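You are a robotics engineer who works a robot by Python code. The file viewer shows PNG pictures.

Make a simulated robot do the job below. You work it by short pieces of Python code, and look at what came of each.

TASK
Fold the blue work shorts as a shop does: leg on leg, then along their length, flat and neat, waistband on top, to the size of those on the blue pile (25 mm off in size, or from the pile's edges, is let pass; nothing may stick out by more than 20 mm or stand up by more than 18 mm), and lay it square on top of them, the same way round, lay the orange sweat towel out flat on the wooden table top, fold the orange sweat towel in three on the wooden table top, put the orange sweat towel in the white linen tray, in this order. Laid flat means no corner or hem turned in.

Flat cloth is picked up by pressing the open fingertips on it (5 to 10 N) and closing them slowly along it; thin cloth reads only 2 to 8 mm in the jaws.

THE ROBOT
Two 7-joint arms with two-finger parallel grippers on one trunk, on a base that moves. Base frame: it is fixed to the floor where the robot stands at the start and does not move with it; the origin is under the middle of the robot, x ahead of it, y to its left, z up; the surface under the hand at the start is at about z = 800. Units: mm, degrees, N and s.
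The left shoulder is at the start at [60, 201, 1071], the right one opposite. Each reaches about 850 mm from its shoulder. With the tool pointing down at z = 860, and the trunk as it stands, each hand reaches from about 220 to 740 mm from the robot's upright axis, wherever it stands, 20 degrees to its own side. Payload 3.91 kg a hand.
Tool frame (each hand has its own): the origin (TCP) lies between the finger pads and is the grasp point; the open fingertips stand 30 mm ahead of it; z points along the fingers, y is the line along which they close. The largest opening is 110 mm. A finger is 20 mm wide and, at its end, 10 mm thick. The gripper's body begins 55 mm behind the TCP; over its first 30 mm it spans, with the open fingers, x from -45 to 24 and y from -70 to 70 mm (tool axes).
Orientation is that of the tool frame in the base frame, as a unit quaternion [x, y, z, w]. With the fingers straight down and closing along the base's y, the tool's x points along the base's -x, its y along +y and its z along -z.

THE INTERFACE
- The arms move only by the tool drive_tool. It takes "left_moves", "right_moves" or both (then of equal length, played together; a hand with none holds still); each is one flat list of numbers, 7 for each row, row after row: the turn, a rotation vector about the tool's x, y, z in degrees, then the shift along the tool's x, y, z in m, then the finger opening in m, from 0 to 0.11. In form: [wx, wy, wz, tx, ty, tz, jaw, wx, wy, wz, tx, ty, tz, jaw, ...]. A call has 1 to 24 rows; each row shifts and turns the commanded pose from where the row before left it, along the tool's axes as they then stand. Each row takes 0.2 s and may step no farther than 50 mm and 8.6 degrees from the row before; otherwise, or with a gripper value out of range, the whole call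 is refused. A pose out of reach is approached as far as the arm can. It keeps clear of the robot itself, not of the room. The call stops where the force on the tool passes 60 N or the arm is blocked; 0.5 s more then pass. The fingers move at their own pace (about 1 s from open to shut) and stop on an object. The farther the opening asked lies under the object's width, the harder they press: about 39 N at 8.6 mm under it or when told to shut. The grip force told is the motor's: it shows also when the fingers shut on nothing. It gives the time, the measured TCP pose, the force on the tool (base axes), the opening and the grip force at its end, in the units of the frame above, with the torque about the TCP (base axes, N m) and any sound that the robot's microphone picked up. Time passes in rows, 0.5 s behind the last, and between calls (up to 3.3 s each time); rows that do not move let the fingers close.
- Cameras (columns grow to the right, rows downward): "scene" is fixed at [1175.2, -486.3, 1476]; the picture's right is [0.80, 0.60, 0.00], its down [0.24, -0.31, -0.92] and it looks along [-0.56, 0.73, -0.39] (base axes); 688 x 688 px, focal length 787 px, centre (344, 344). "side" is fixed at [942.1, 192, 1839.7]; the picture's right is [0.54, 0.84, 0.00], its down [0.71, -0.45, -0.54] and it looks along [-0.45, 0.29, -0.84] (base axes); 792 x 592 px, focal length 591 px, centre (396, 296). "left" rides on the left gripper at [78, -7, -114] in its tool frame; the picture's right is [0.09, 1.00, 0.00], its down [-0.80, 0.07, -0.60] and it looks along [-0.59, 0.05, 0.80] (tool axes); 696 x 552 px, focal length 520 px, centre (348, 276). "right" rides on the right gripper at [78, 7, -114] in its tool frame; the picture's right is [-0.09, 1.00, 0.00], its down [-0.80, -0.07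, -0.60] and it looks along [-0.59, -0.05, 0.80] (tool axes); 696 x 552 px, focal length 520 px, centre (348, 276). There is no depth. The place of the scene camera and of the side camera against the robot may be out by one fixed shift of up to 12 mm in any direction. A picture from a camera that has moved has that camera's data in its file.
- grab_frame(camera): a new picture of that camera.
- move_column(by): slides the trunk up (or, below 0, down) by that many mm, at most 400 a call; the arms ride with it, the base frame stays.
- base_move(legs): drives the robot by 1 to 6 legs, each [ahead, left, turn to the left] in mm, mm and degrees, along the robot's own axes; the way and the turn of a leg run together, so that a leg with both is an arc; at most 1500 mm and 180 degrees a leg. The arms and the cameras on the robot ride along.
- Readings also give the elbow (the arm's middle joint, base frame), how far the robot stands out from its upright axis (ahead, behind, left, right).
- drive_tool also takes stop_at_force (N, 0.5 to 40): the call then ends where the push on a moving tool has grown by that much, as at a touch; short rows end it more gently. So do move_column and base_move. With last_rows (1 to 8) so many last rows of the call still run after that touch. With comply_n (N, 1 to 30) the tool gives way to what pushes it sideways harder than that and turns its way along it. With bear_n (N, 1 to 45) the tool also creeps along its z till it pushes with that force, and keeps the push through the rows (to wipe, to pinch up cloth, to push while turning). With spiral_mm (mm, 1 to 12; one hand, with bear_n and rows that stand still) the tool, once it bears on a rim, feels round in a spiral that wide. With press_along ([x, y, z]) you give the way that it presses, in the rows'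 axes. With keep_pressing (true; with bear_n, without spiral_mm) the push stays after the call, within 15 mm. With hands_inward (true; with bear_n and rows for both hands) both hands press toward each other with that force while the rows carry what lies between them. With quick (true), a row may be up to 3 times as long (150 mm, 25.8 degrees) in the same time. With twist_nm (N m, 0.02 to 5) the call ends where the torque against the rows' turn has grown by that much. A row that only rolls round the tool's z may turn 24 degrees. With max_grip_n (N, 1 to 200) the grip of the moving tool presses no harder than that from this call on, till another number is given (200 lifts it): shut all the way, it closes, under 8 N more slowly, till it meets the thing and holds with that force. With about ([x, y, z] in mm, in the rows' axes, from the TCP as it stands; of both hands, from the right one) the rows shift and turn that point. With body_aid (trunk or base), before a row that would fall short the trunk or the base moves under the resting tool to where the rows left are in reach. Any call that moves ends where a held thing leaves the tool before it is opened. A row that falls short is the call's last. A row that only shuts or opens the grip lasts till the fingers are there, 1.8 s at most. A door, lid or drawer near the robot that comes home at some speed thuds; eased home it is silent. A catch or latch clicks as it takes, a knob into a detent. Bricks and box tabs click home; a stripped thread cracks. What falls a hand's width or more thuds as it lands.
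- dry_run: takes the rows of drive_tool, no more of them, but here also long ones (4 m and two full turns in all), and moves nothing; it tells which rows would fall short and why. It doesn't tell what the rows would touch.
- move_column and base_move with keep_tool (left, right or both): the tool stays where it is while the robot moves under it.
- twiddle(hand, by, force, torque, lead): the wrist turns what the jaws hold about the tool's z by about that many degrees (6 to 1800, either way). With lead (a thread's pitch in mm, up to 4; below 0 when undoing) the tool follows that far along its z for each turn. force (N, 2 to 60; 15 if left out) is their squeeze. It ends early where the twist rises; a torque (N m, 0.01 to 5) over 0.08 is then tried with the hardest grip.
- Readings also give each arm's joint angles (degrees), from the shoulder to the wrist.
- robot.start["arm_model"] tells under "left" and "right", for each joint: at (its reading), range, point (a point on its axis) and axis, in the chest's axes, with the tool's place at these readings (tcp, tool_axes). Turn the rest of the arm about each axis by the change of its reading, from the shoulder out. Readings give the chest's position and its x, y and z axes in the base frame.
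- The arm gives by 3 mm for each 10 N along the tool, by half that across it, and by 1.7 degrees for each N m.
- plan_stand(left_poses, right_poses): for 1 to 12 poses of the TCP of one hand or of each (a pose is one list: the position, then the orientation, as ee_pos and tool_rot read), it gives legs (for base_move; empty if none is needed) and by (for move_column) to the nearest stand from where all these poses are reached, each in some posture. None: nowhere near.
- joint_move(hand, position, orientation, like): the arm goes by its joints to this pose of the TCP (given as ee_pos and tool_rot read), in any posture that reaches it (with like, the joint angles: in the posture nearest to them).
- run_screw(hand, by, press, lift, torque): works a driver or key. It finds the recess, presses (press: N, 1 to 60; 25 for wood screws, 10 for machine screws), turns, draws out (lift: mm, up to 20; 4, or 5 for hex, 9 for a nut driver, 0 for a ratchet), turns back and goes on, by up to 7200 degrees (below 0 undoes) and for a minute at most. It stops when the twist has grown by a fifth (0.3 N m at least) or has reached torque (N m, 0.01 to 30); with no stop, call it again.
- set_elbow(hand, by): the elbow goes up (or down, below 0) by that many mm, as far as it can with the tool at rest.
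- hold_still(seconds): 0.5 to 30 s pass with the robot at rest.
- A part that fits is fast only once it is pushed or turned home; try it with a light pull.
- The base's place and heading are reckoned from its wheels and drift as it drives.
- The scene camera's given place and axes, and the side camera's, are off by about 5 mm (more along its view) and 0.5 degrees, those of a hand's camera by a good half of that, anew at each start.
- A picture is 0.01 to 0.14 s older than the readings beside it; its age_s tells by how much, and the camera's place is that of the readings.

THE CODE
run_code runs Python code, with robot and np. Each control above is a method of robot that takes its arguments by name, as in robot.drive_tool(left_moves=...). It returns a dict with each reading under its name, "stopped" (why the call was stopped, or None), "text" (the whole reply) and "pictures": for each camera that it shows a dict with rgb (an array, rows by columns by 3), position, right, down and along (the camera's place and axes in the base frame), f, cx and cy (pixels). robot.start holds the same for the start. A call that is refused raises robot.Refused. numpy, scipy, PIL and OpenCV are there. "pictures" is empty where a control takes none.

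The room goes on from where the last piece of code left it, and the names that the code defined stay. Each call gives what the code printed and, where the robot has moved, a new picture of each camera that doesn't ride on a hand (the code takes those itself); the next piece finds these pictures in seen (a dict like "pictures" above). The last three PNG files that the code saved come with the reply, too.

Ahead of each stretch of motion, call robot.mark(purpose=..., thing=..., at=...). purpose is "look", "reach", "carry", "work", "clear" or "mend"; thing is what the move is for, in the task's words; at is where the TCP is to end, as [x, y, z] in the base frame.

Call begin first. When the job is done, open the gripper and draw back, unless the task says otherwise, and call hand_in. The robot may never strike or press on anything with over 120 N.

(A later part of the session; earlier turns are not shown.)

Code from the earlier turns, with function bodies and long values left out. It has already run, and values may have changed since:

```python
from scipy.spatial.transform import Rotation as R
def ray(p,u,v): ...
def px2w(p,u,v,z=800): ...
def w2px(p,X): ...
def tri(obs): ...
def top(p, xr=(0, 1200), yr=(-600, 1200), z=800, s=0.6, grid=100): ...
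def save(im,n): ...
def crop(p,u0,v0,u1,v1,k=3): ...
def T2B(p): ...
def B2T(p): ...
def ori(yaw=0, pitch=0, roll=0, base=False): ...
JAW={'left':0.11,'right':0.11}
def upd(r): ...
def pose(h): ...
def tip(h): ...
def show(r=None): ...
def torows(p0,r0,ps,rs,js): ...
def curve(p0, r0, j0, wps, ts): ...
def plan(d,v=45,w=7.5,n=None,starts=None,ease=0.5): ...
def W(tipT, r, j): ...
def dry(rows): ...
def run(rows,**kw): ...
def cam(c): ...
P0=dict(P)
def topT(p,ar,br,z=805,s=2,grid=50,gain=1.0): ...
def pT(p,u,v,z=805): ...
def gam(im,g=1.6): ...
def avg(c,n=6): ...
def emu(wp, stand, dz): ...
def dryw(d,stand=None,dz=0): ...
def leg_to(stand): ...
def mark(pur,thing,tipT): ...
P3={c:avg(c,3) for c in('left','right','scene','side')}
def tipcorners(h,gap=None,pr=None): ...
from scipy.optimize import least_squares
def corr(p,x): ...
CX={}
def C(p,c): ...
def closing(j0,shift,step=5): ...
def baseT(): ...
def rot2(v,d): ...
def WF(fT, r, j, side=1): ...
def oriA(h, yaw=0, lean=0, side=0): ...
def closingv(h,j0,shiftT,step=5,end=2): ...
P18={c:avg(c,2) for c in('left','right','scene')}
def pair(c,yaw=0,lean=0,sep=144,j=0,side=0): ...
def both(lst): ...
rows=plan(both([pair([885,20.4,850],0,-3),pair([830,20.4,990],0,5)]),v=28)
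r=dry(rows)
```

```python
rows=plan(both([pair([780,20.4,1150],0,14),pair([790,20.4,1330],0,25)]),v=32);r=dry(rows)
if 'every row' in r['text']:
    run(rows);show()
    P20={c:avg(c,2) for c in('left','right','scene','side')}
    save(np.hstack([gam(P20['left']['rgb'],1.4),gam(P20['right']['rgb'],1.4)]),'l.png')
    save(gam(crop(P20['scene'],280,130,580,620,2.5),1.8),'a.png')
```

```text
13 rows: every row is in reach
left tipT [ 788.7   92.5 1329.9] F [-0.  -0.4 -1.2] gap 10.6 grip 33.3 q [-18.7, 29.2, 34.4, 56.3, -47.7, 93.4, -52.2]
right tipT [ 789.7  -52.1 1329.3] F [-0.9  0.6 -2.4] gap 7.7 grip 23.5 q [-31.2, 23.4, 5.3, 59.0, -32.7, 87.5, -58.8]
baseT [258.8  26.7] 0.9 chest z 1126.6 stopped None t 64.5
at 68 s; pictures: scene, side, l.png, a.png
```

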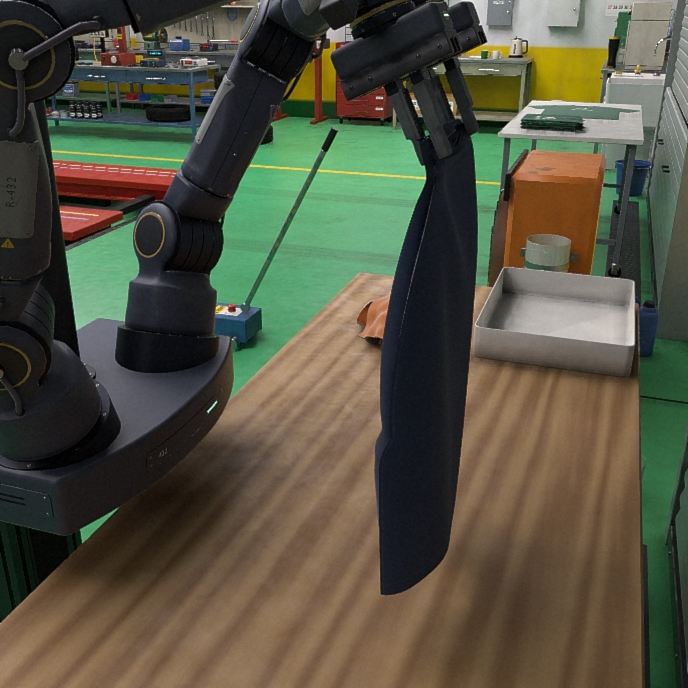

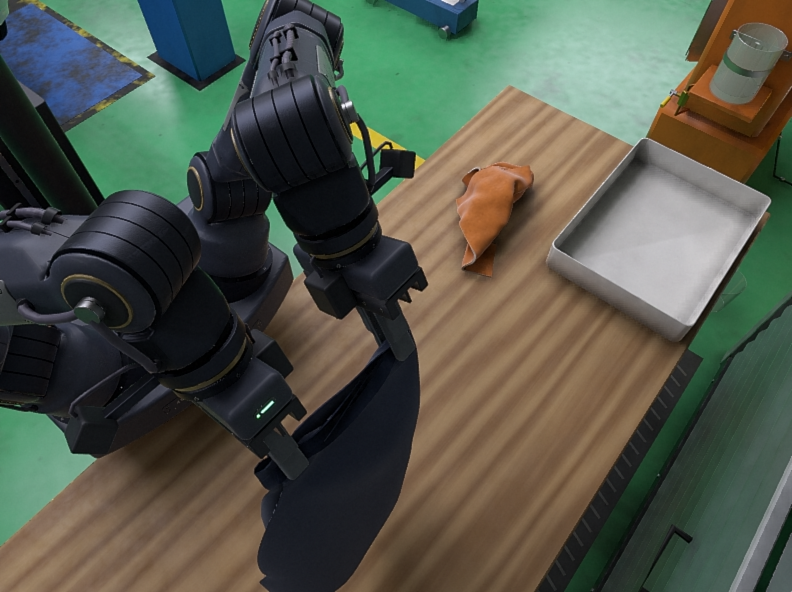

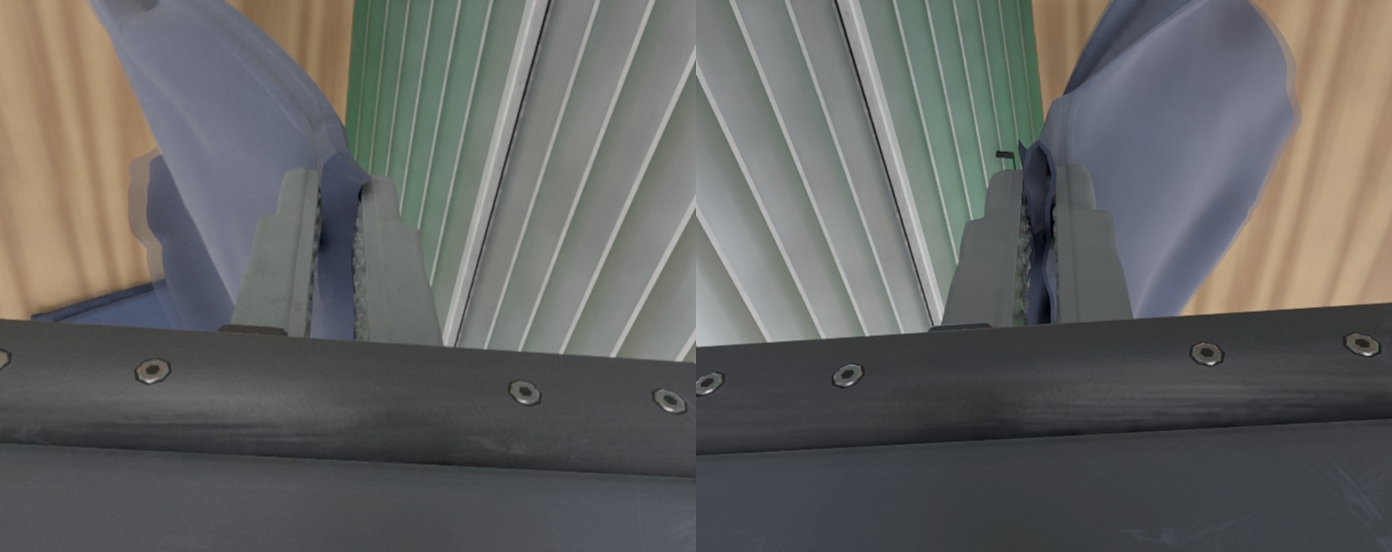

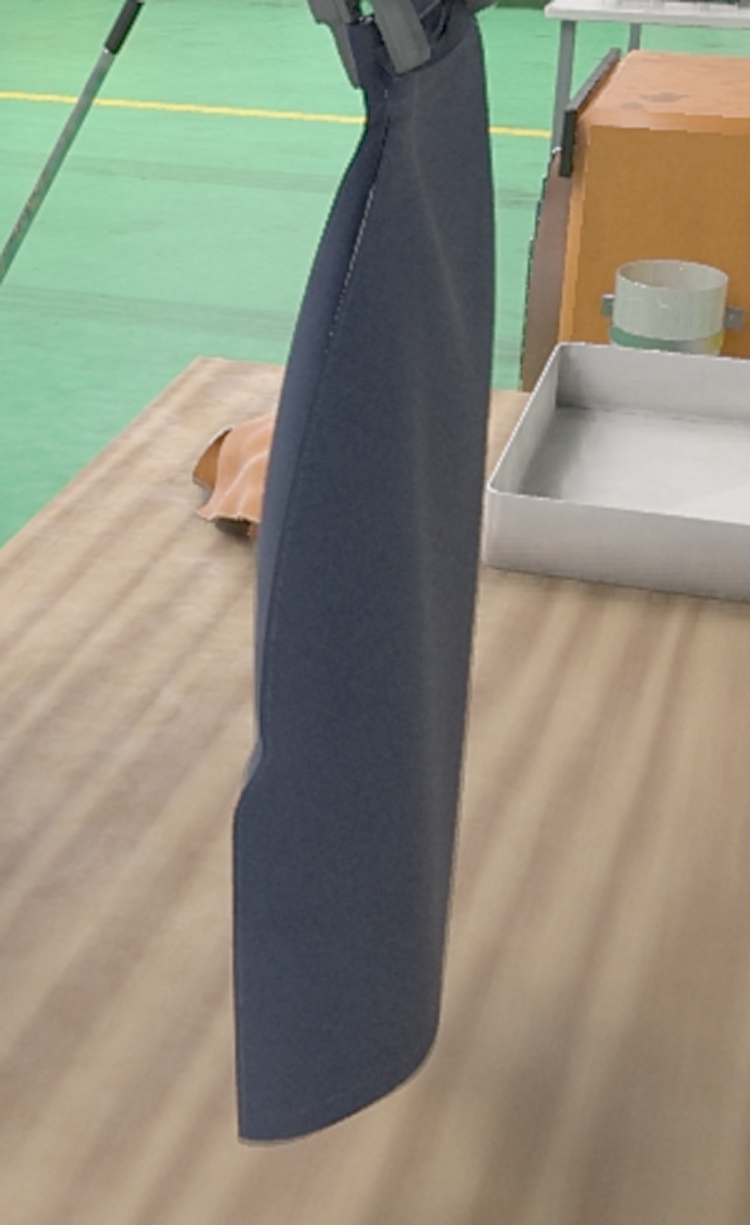

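```python
P20={c:avg(c,3) for c in('left','right','scene','side')}
save(np.hstack([gam(crop(P20['left'],0,0,400,345,2),1.6),gam(crop(P20['right'],296,0,696,345,2),1.6)]),'l.png')
save(gam(crop(P20['side'],230,320,450,592,4),2.2),'a.png')
S=P20['scene']
for b in(-200,-170,-140,-110): 
    d=ray(S,381,594);o=np.array(S['position']);oT,dT=B2T(o),B2T(d);print(b,np.round(oT+dT*(b-oT[1])/dT[1],1))
```

```text
-200 [ 787.6 -200.   914. ]
-170 [ 779.4 -170.   887.4]
-140 [ 771.1 -140.   860.7]
-110 [ 762.8 -110.   834. ]
at 70 s; pictures: l.png, a.png
```

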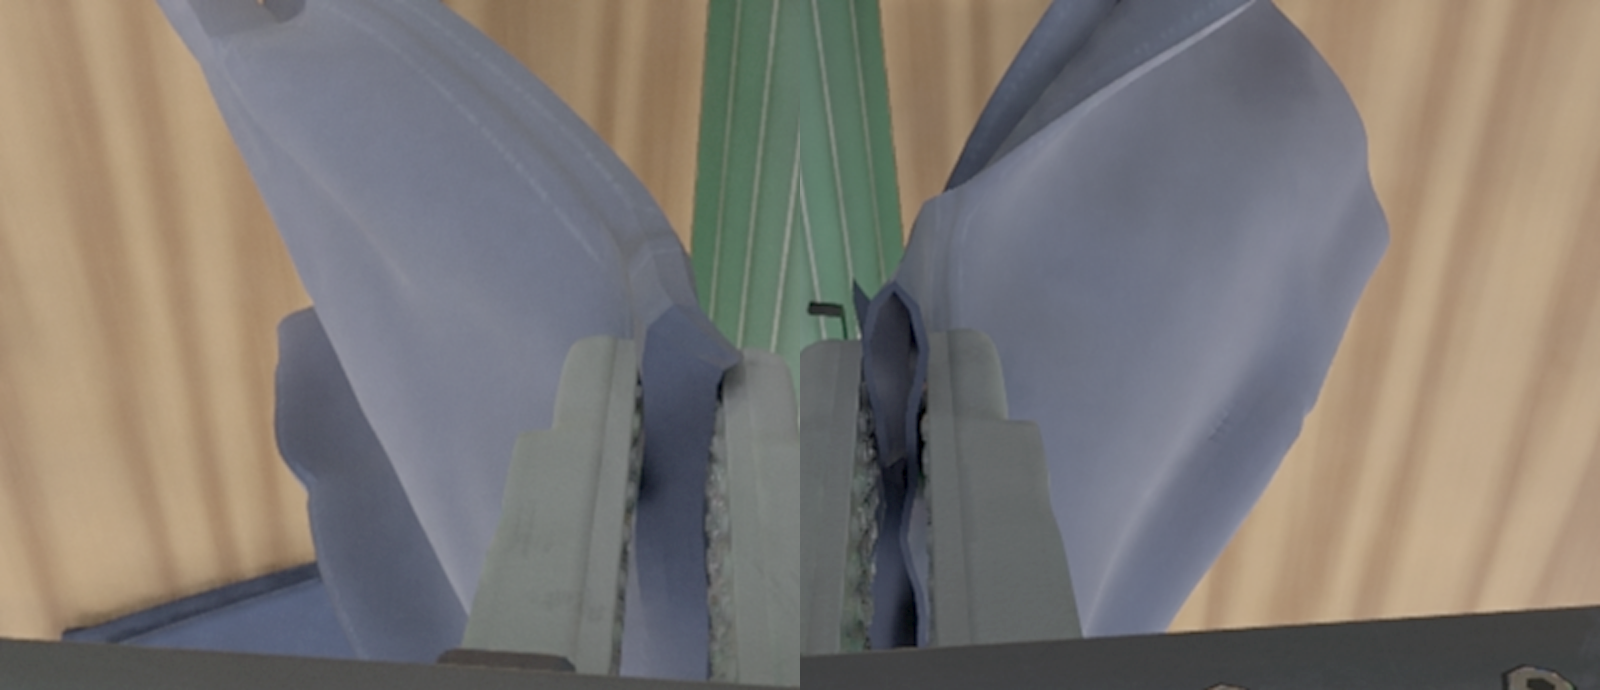

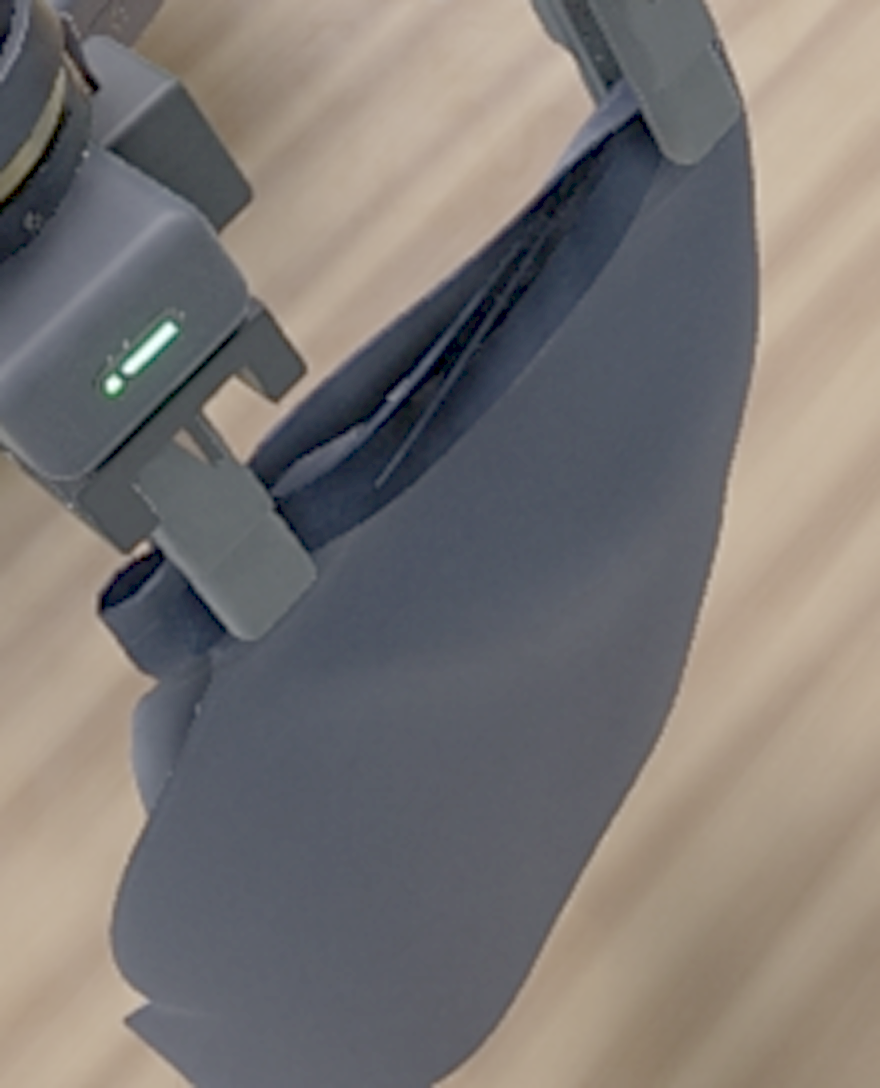

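```python
def fing(h,y,z=30): p,r=pose(h);return p+r.apply([0,y,z])
L0,R0c=C(P0['left'],'left'),C(P0['right'],'right')
hemR=px2w(R0c,268,264,806);hemRi=px2w(R0c,589,142,803);crotch=px2w(L0,234,192,803);R3=C(P3['right'],'right')
print(np.round(B2T(hemR),1),np.round(B2T(hemRi),1),np.round(B2T(crotch),1))
sc=[(T2B([474,408,875.3]),(314,354)),(T2B([888.2,288.6,874.7]),(534.2,420)),(T2B([446.5,441,806]),(305,379)),(hemR,(120,592)),(hemRi,(221,476)),(crotch,(347,487)),(px2w(R3,173,116,810),(529,618)),
    (np.array([381,364.3,1146.9]),(266,237)),(np.array([381,484.3,1146.9]),(318,221)),(np.array([304.5,-6.5,1043.9]),(23,369)),(np.array([304.5,113.5,1043.9]),(104,340))]
sd=[(T2B([446.5,441,806]),(380,259)),(hemR,(141,489)),(hemRi,(262,375)),(crotch,(346,421)),(T2B([929.3,321,812]),(539,438)),
    (np.array([381,364.3,1146.9]),(294,228)),(np.array([381,484.3,1146.9]),(363,196)),(np.array([304.5,-6.5,1043.9]),(63,337)),(np.array([304.5,113.5,1043.9]),(139,302)),(fing('left',13),(405,356)),(fing('right',-12),(300,474))]
for c,data in(('scene',sc),('side',sd)):
    X=np.array([d[0] for d in data]);U=np.array([d[1] for d in data],float)
    f=lambda x:np.concatenate([(w2px(corr(P0[c],x),X)-U).ravel()/1.5,x[:3]/9,x[3:]/0.5])
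    s=least_squares(f,np.zeros(6),loss='soft_l1');CX[c]=s.x;print(c,np.round(s.x,2),np.round(s.fun[:-6]*1.5,1).reshape(-1,2).tolist())
S,D=C(P20['scene'],'scene'),C(P20['side'],'side')
X,e=tri([(S,376,455),(D,261,575)]);print('notch',np.round(B2T(X),1),e)
L,Rr=C(P20['left'],'left'),C(P20['right'],'right')
X,e=tri([(S,376,455),(D,261,575),(L,139,162)]);print('notch',np.round(B2T(X),1),e)
save(gam(crop(P20['scene'],330,380,500,620,4),2.2),'a.png')
```

```text
[ 454.6 -187.1  806. ] [453.1  94.8 803. ] [638.5 130.5 803. ]
scene [ 3.01  2.7  17.88 -0.35 -0.26 -0.31] [[-2.3, 1.1], [-0.3, 2.1], [0.1, 0.5], [0.3, 1.3], [4.4, -0.8], [0.4, -1.5], [-0.4, -0.5], [0.5, -0.4], [-0.6, -0.4], [0.5, 0.1], [-1.0, -0.4]]
side [ 3.74 -7.07 -0.   -0.29 -0.27 -0.5 ] [[-2.8, 0.7], [1.7, 1.9], [0.4, 0.3], [0.5, -0.4], [-0.8, 1.8], [-1.0, -0.9], [-1.0, -0.7], [0.2, -0.4], [0.3, -0.6], [1.2, 0.1], [-0.3, -0.2]]
notch [ 761.7 -139.6 1036.3] [array([0.4, 0.2]), array([-0.3, -0.2])]
notch [751.9 -92.7 985.9] [array([ 3.3, 16.7]), array([ 27.2, -29.5]), array([ 0.3, 48.3])]
at 70 s; pictures: a.png
```

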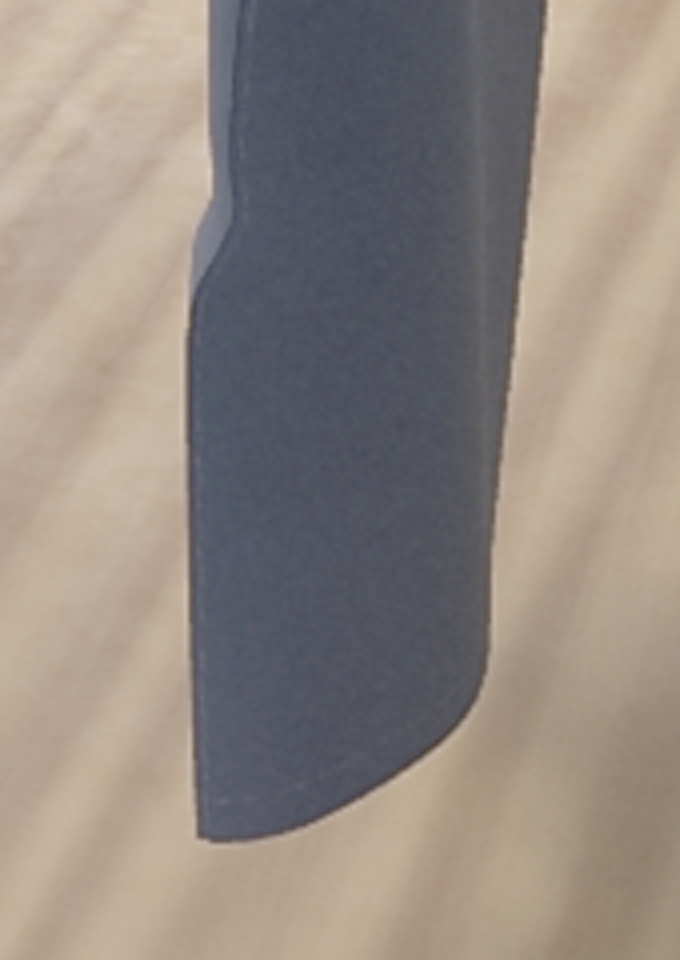

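```python
mark('carry','blue work shorts',[790,-385,1330])
s4=(255,-405,4)
r=upd(robot.base_move(legs=[leg_to(s4)]));show()
```

```text
left tipT [ 786.6 -311.1 1329.9] F [ 0.3 -0.5 -0.8] gap 10.6 grip 33.9 q [-18.6, 29.2, 34.4, 56.3, -47.6, 93.3, -52.2]
right tipT [ 797.1 -455.5 1329. ] F [-1.4  1.2 -2.2] gap 7.7 grip 24.2 q [-31.2, 23.3, 5.3, 59.1, -32.7, 87.4, -58.8]
baseT [ 264.9 -416.1] 4.9 chest z 1126.6 stopped None t 72.9
at 73 s; pictures: scene, side
```

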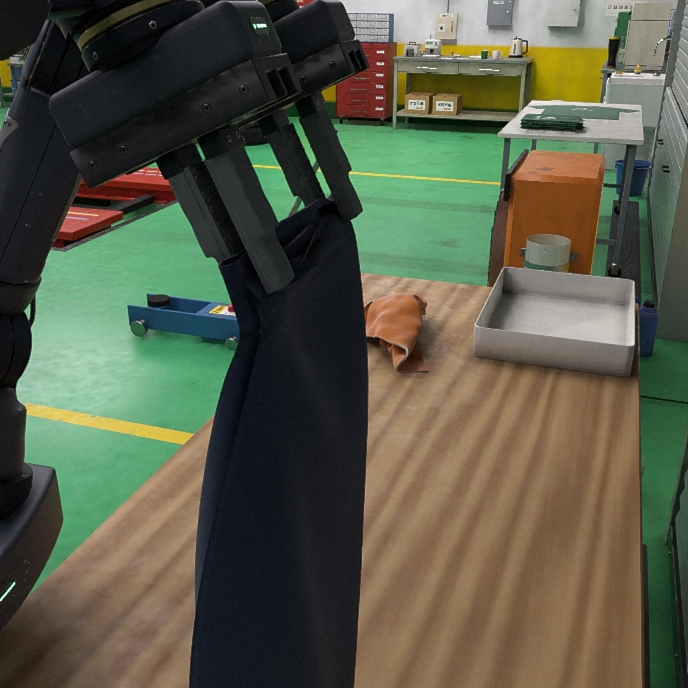

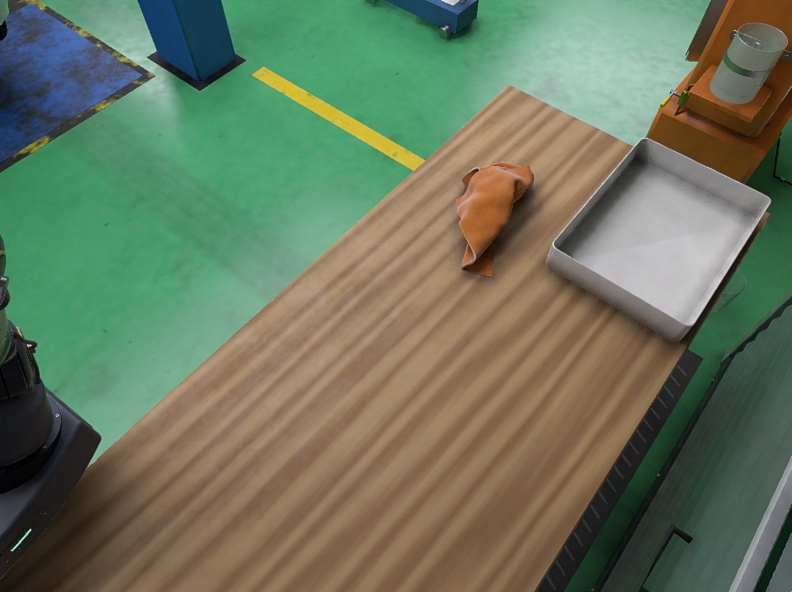

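```python
P21={c:avg(c,3) for c in('left','right')}
save(np.hstack([gam(P21['left']['rgb'],1.4),gam(P21['right']['rgb'],1.4)]),'l.png')
save(np.hstack([topT(C(P21[c],c),(500,1000),(-680,-200),z=822,s=1.6,gain=1.5) for c in('left','right')]),'b.png')
```

```text
at 76 s; pictures: l.png, b.png
```

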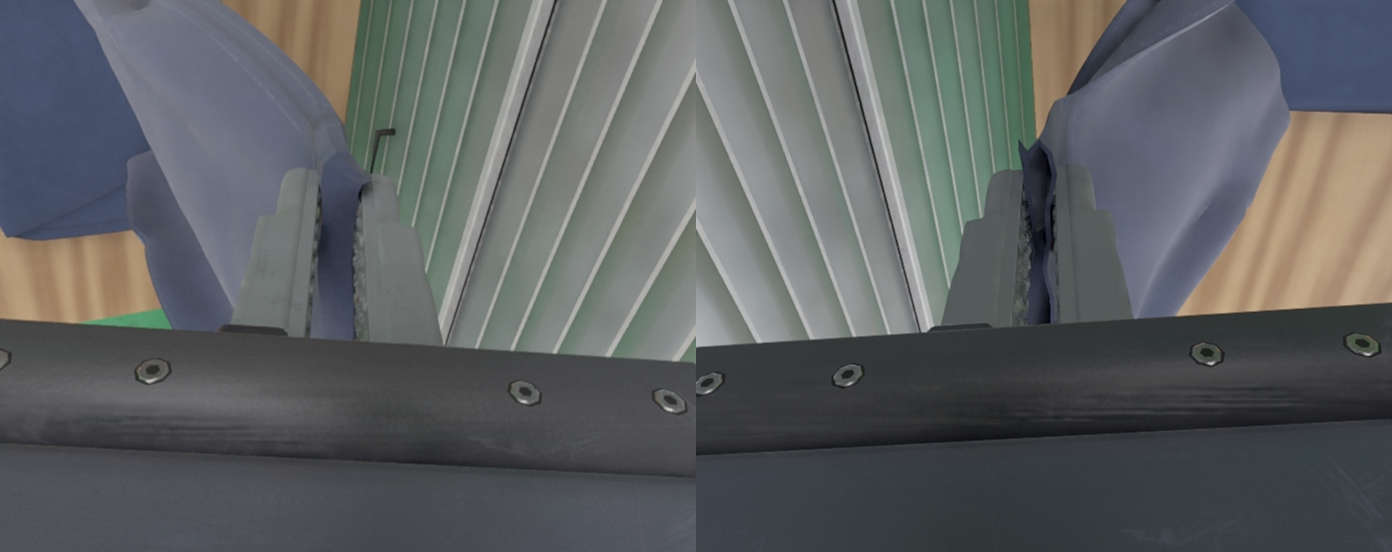

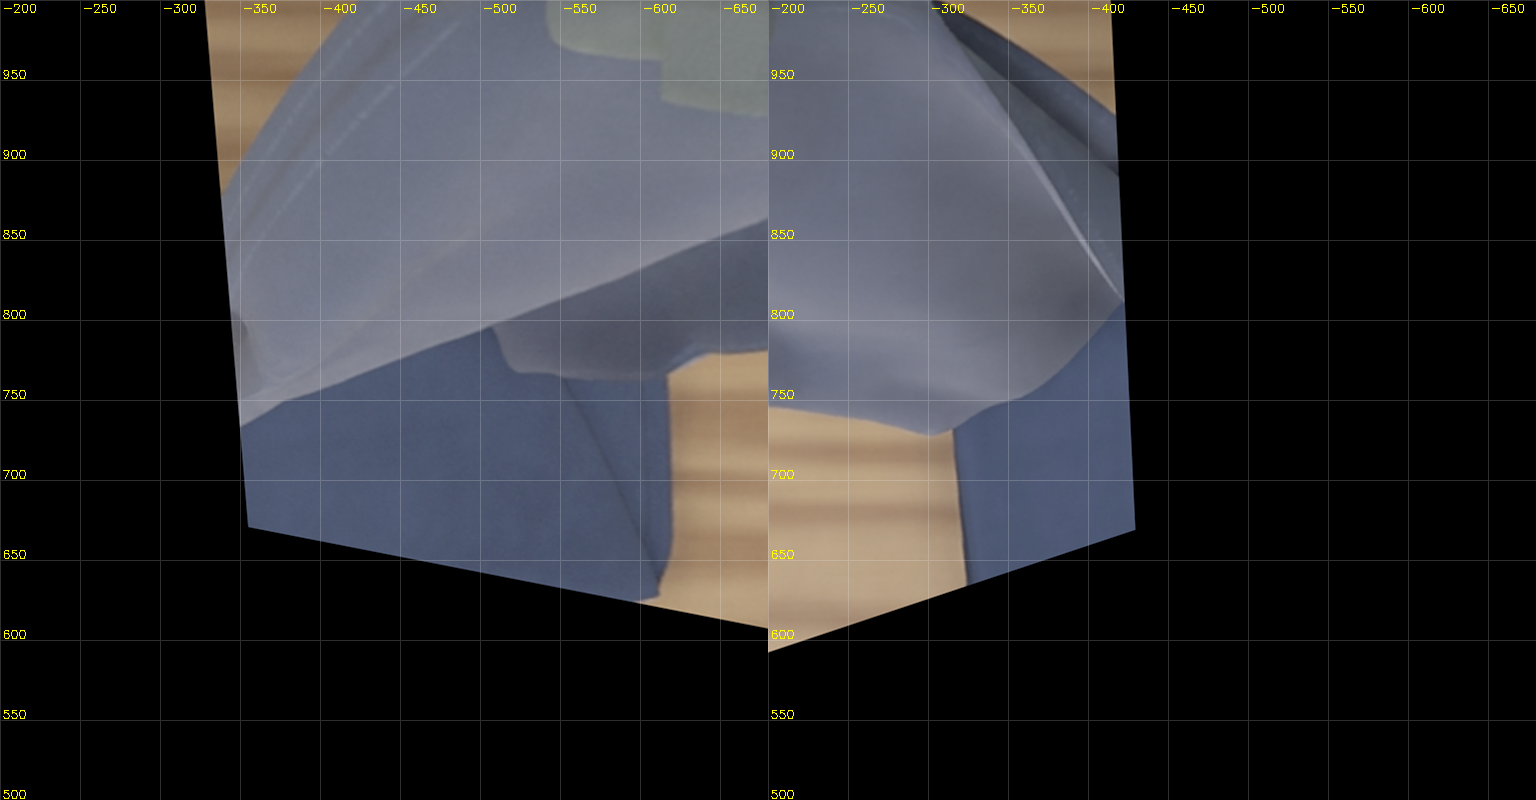

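```python
YAW=6.0
def cl(a,z,db=0): return [a,-396+(a-850)*np.tan(np.radians(YAW))+db,z]
mark('work','blue work shorts',cl(690,1180))
rows=plan(both([pair(cl(935,1312),YAW,36)]),v=22,ease=0.9);r=dry(rows)
if 'every row' in r['text']:
    run(rows)
    rows=plan(both([pair(cl(885,1258),YAW,32),pair(cl(795,1207),YAW,22),pair(cl(690,1180),YAW,12)]),v=20,ease=0.6);r=dry(rows)
    if 'every row' in r['text']:
        run(rows)
    show()
    P22={c:avg(c,2) for c in('left','right')}
    save(np.hstack([gam(P22['left']['rgb'],1.5),gam(P22['right']['rgb'],1.5)]),'l.png')
    save(np.hstack([topT(C(P22[c],c),(500,1000),(-680,-200),z=826,s=1.6,gain=1.5) for c in('left','right')]),'b.png')
```

```text
10 rows: every row is in reach
18 rows: every row is in reach
left tipT [ 682.8 -342.7 1179.5] F [ 0.4 -0.4 -0.8] gap 10.3 grip 33.3 q [-12.4, 22.1, 35.3, 91.8, -35.8, 78.8, -34.3]
right tipT [ 697.  -484.5 1180.3] F [ 0.1  0.2 -1.6] gap 7.5 grip 22.8 q [-24.7, 11.3, 6.7, 96.8, -25.7, 72.8, -54.2]
baseT [ 264.9 -416. ] 4.9 chest z 1127.0 stopped None t 83.2
at 84 s; pictures: scene, side, l.png, b.png
```

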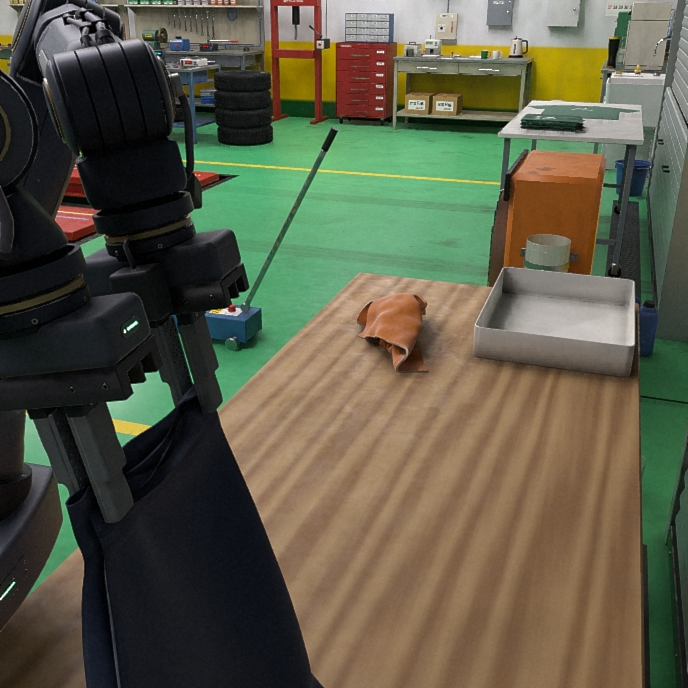

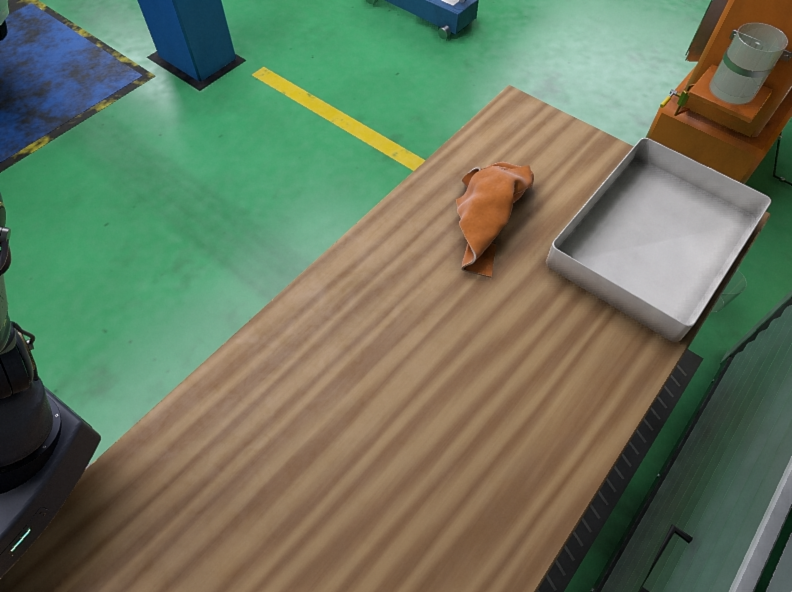

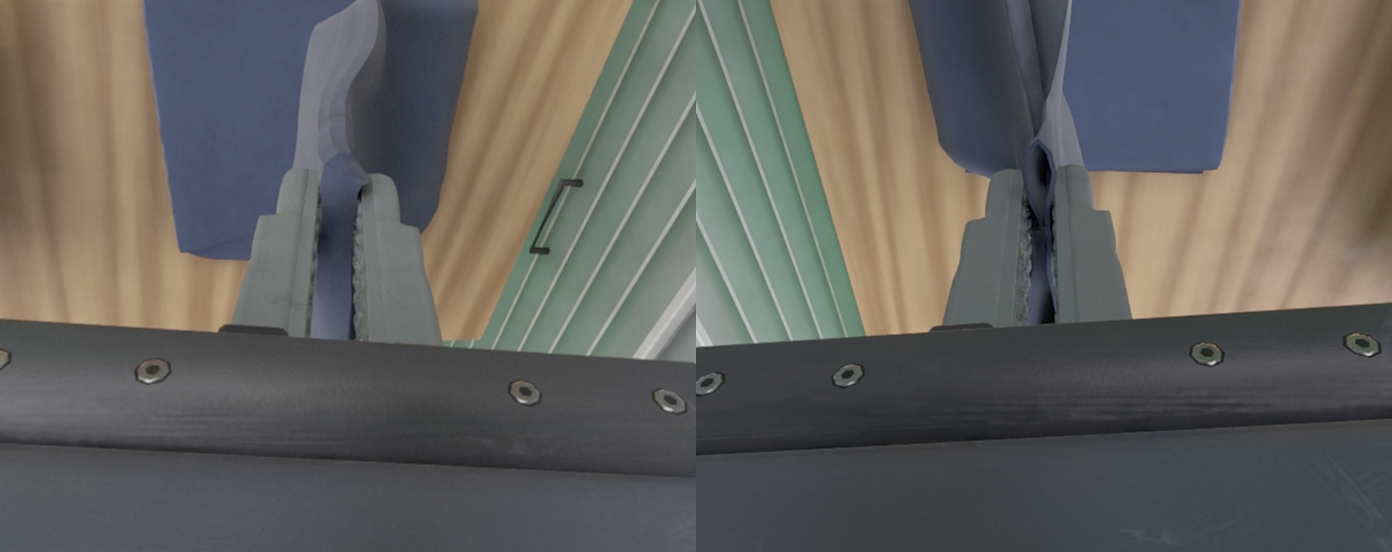

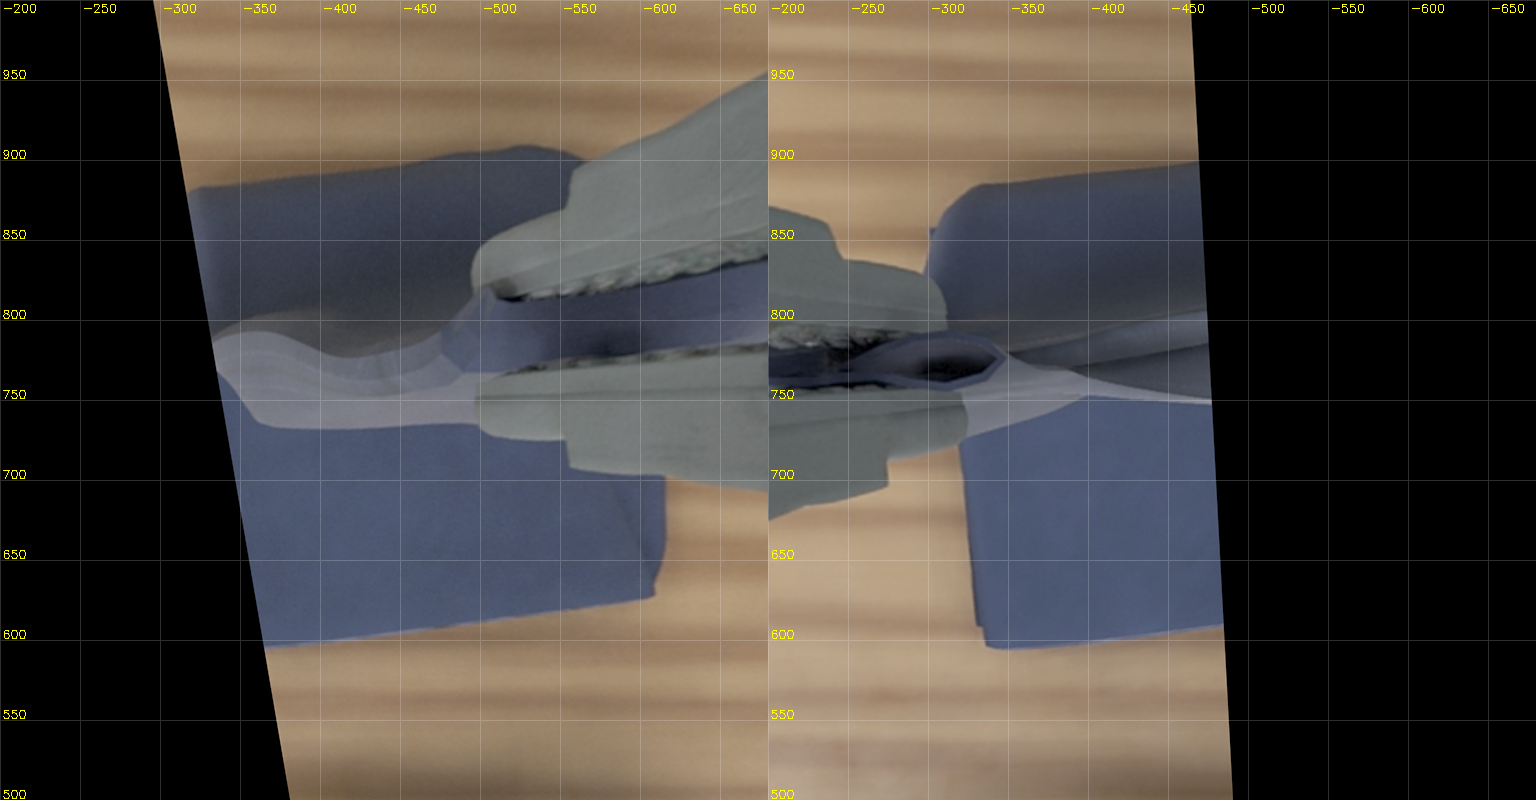

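```python
YAW=6.5
rows=plan(both([pair(cl(660,1183,-25),YAW,11),pair(cl(610,1180,-35),YAW,10)]),v=16,ease=0.6);r=dry(rows)
if 'every row' in r['text']:
    run(rows);show()
    P23={c:avg(c,2) for c in('left','right')}
    save(np.hstack([gam(P23['left']['rgb'],1.5),gam(P23['right']['rgb'],1.5)]),'l.png')
    save(np.hstack([topT(C(P23[c],c),(500,1000),(-680,-200),z=826,s=1.6,gain=1.6) for c in('left','right')]),'b.png')
```

```text
7 rows: every row is in reach
left tipT [ 601.9 -387.  1180.4] F [ 0.2 -0.5 -0.4] gap 10.3 grip 32.3 q [-20.1, 18.6, 38.4, 98.8, -31.1, 80.7, -23.0]
right tipT [ 618.6 -530.4 1180.5] F [-0.3  0.6 -1.9] gap 7.5 grip 22.0 q [-23.9, -2.8, 7.3, 109.1, -22.4, 76.2, -56.3]
baseT [ 264.9 -416. ] 4.9 chest z 1127.0 stopped None t 86.1
at 87 s; pictures: scene, side, l.png, b.png
```

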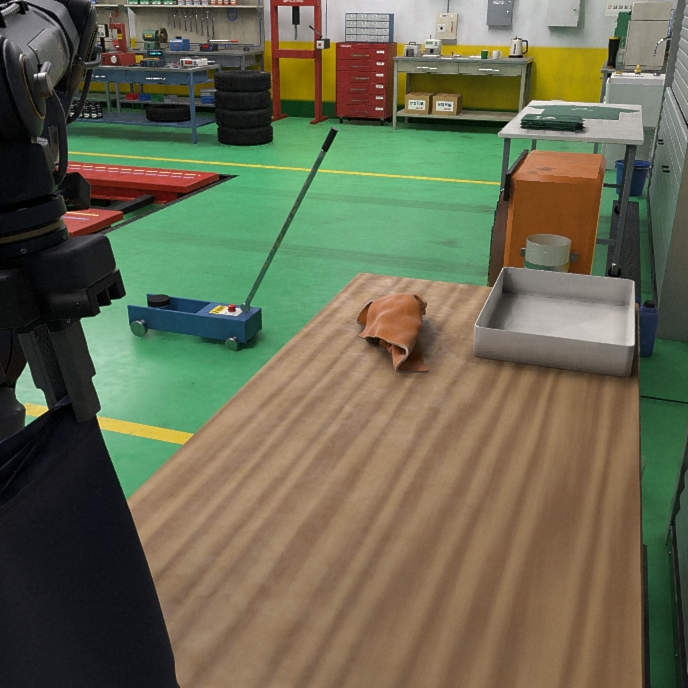

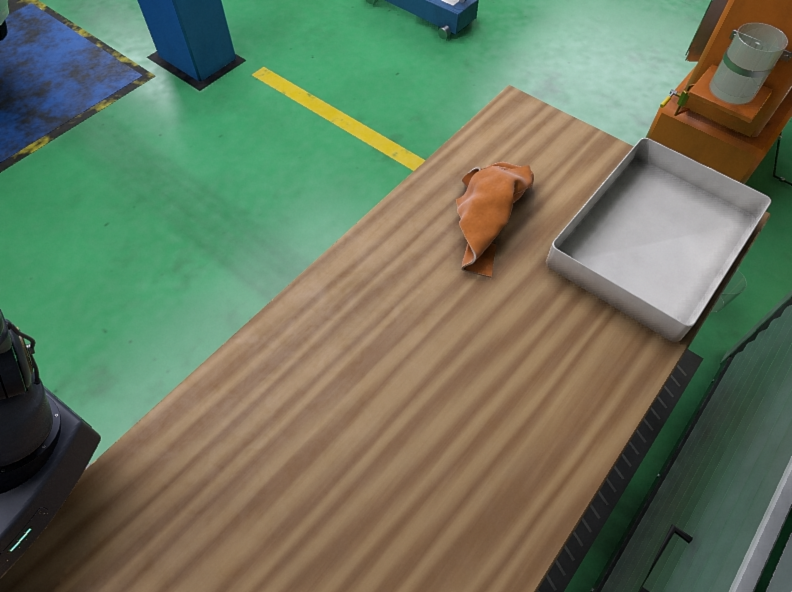

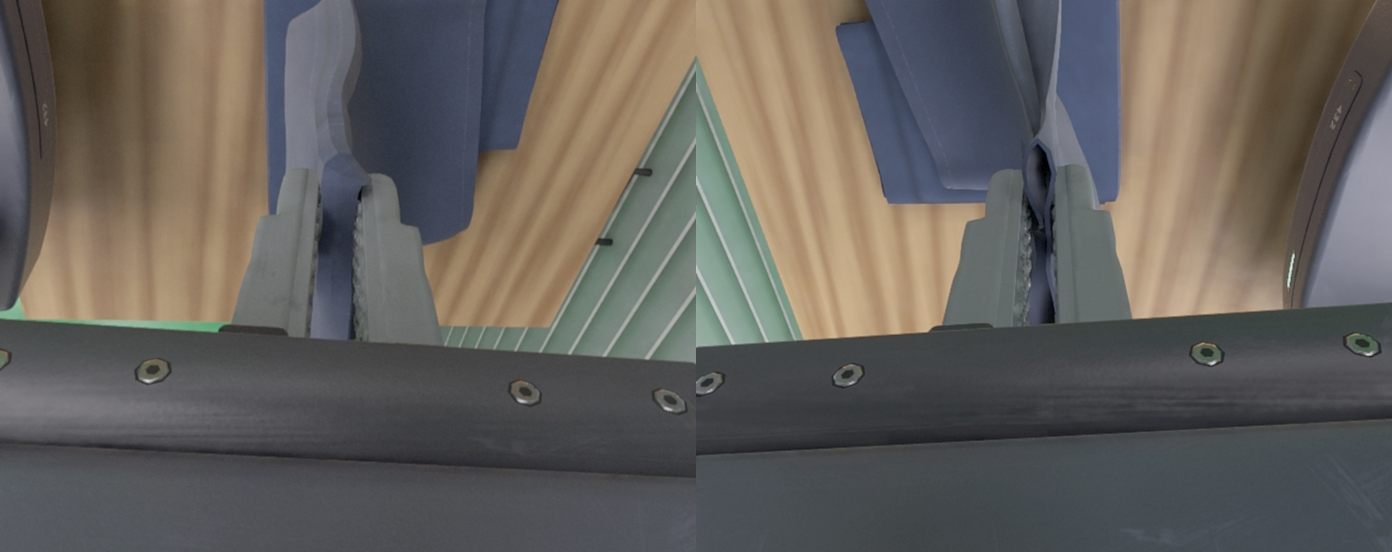

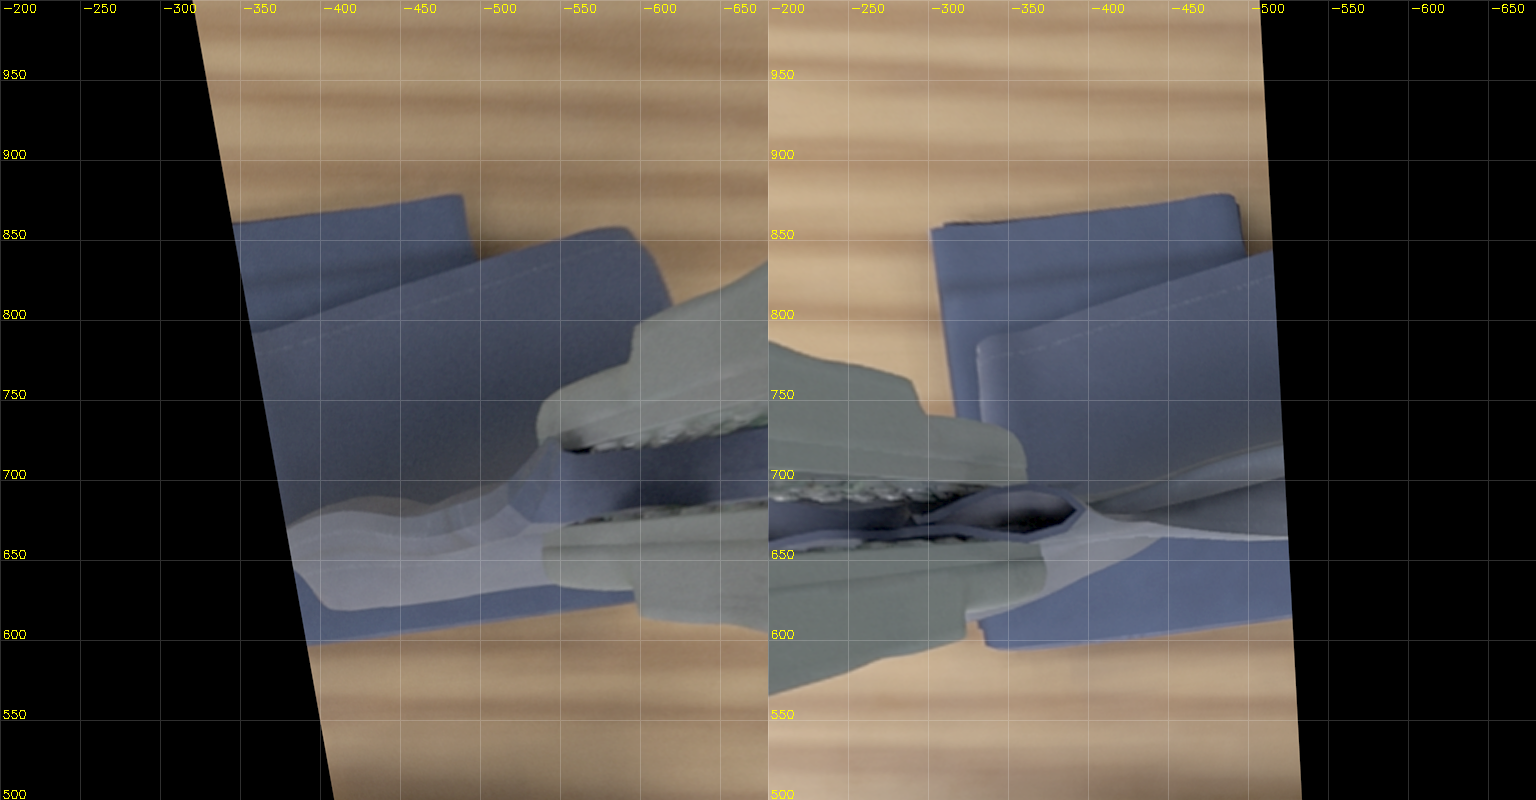

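```python
def pairt(c,yaw,lean,tilt,sep=144,j=0):
    # tilt>0: right hand higher
    u=R.from_euler('z',yaw,degrees=True).apply([0,sep/2*np.cos(np.radians(tilt)),-sep/2*np.sin(np.radians(tilt))])
    return W(np.array(c)+u,oriA('left',yaw,lean,-tilt),j),W(np.array(c)-u,oriA('right',yaw,lean,-tilt),j)
rows=plan(both([pairt(cl(603,1179,8),3,10,4.5)]),v=12,ease=0.6);r=dry(rows)
if 'every row' in r['text']:
    run(rows);show()
    P24={c:avg(c,2) for c in('left','right')}
    save(np.hstack([gam(P24['left']['rgb'],1.5),gam(P24['right']['rgb'],1.5)]),'l.png')
    save(np.hstack([topT(C(P24[c],c),(500,1000),(-680,-200),z=826,s=1.6,gain=1.6) for c in('left','right')]),'b.png')
```

```text
5 rows: every row is in reach
left tipT [ 598.9 -344.  1173.2] F [ 0.  -0.5 -0.7] gap 10.3 grip 32.5 q [-10.0, 9.3, 37.7, 105.7, -24.2, 73.4, -38.1]
right tipT [ 606.4 -487.  1185. ] F [-0.3  0.8 -2. ] gap 7.5 grip 23.1 q [-29.5, 3.8, 13.1, 106.2, -26.1, 81.2, -40.3]
baseT [ 264.9 -416. ] 4.9 chest z 1127.0 stopped None t 88.2
at 89 s; pictures: scene, side, l.png, b.png
```

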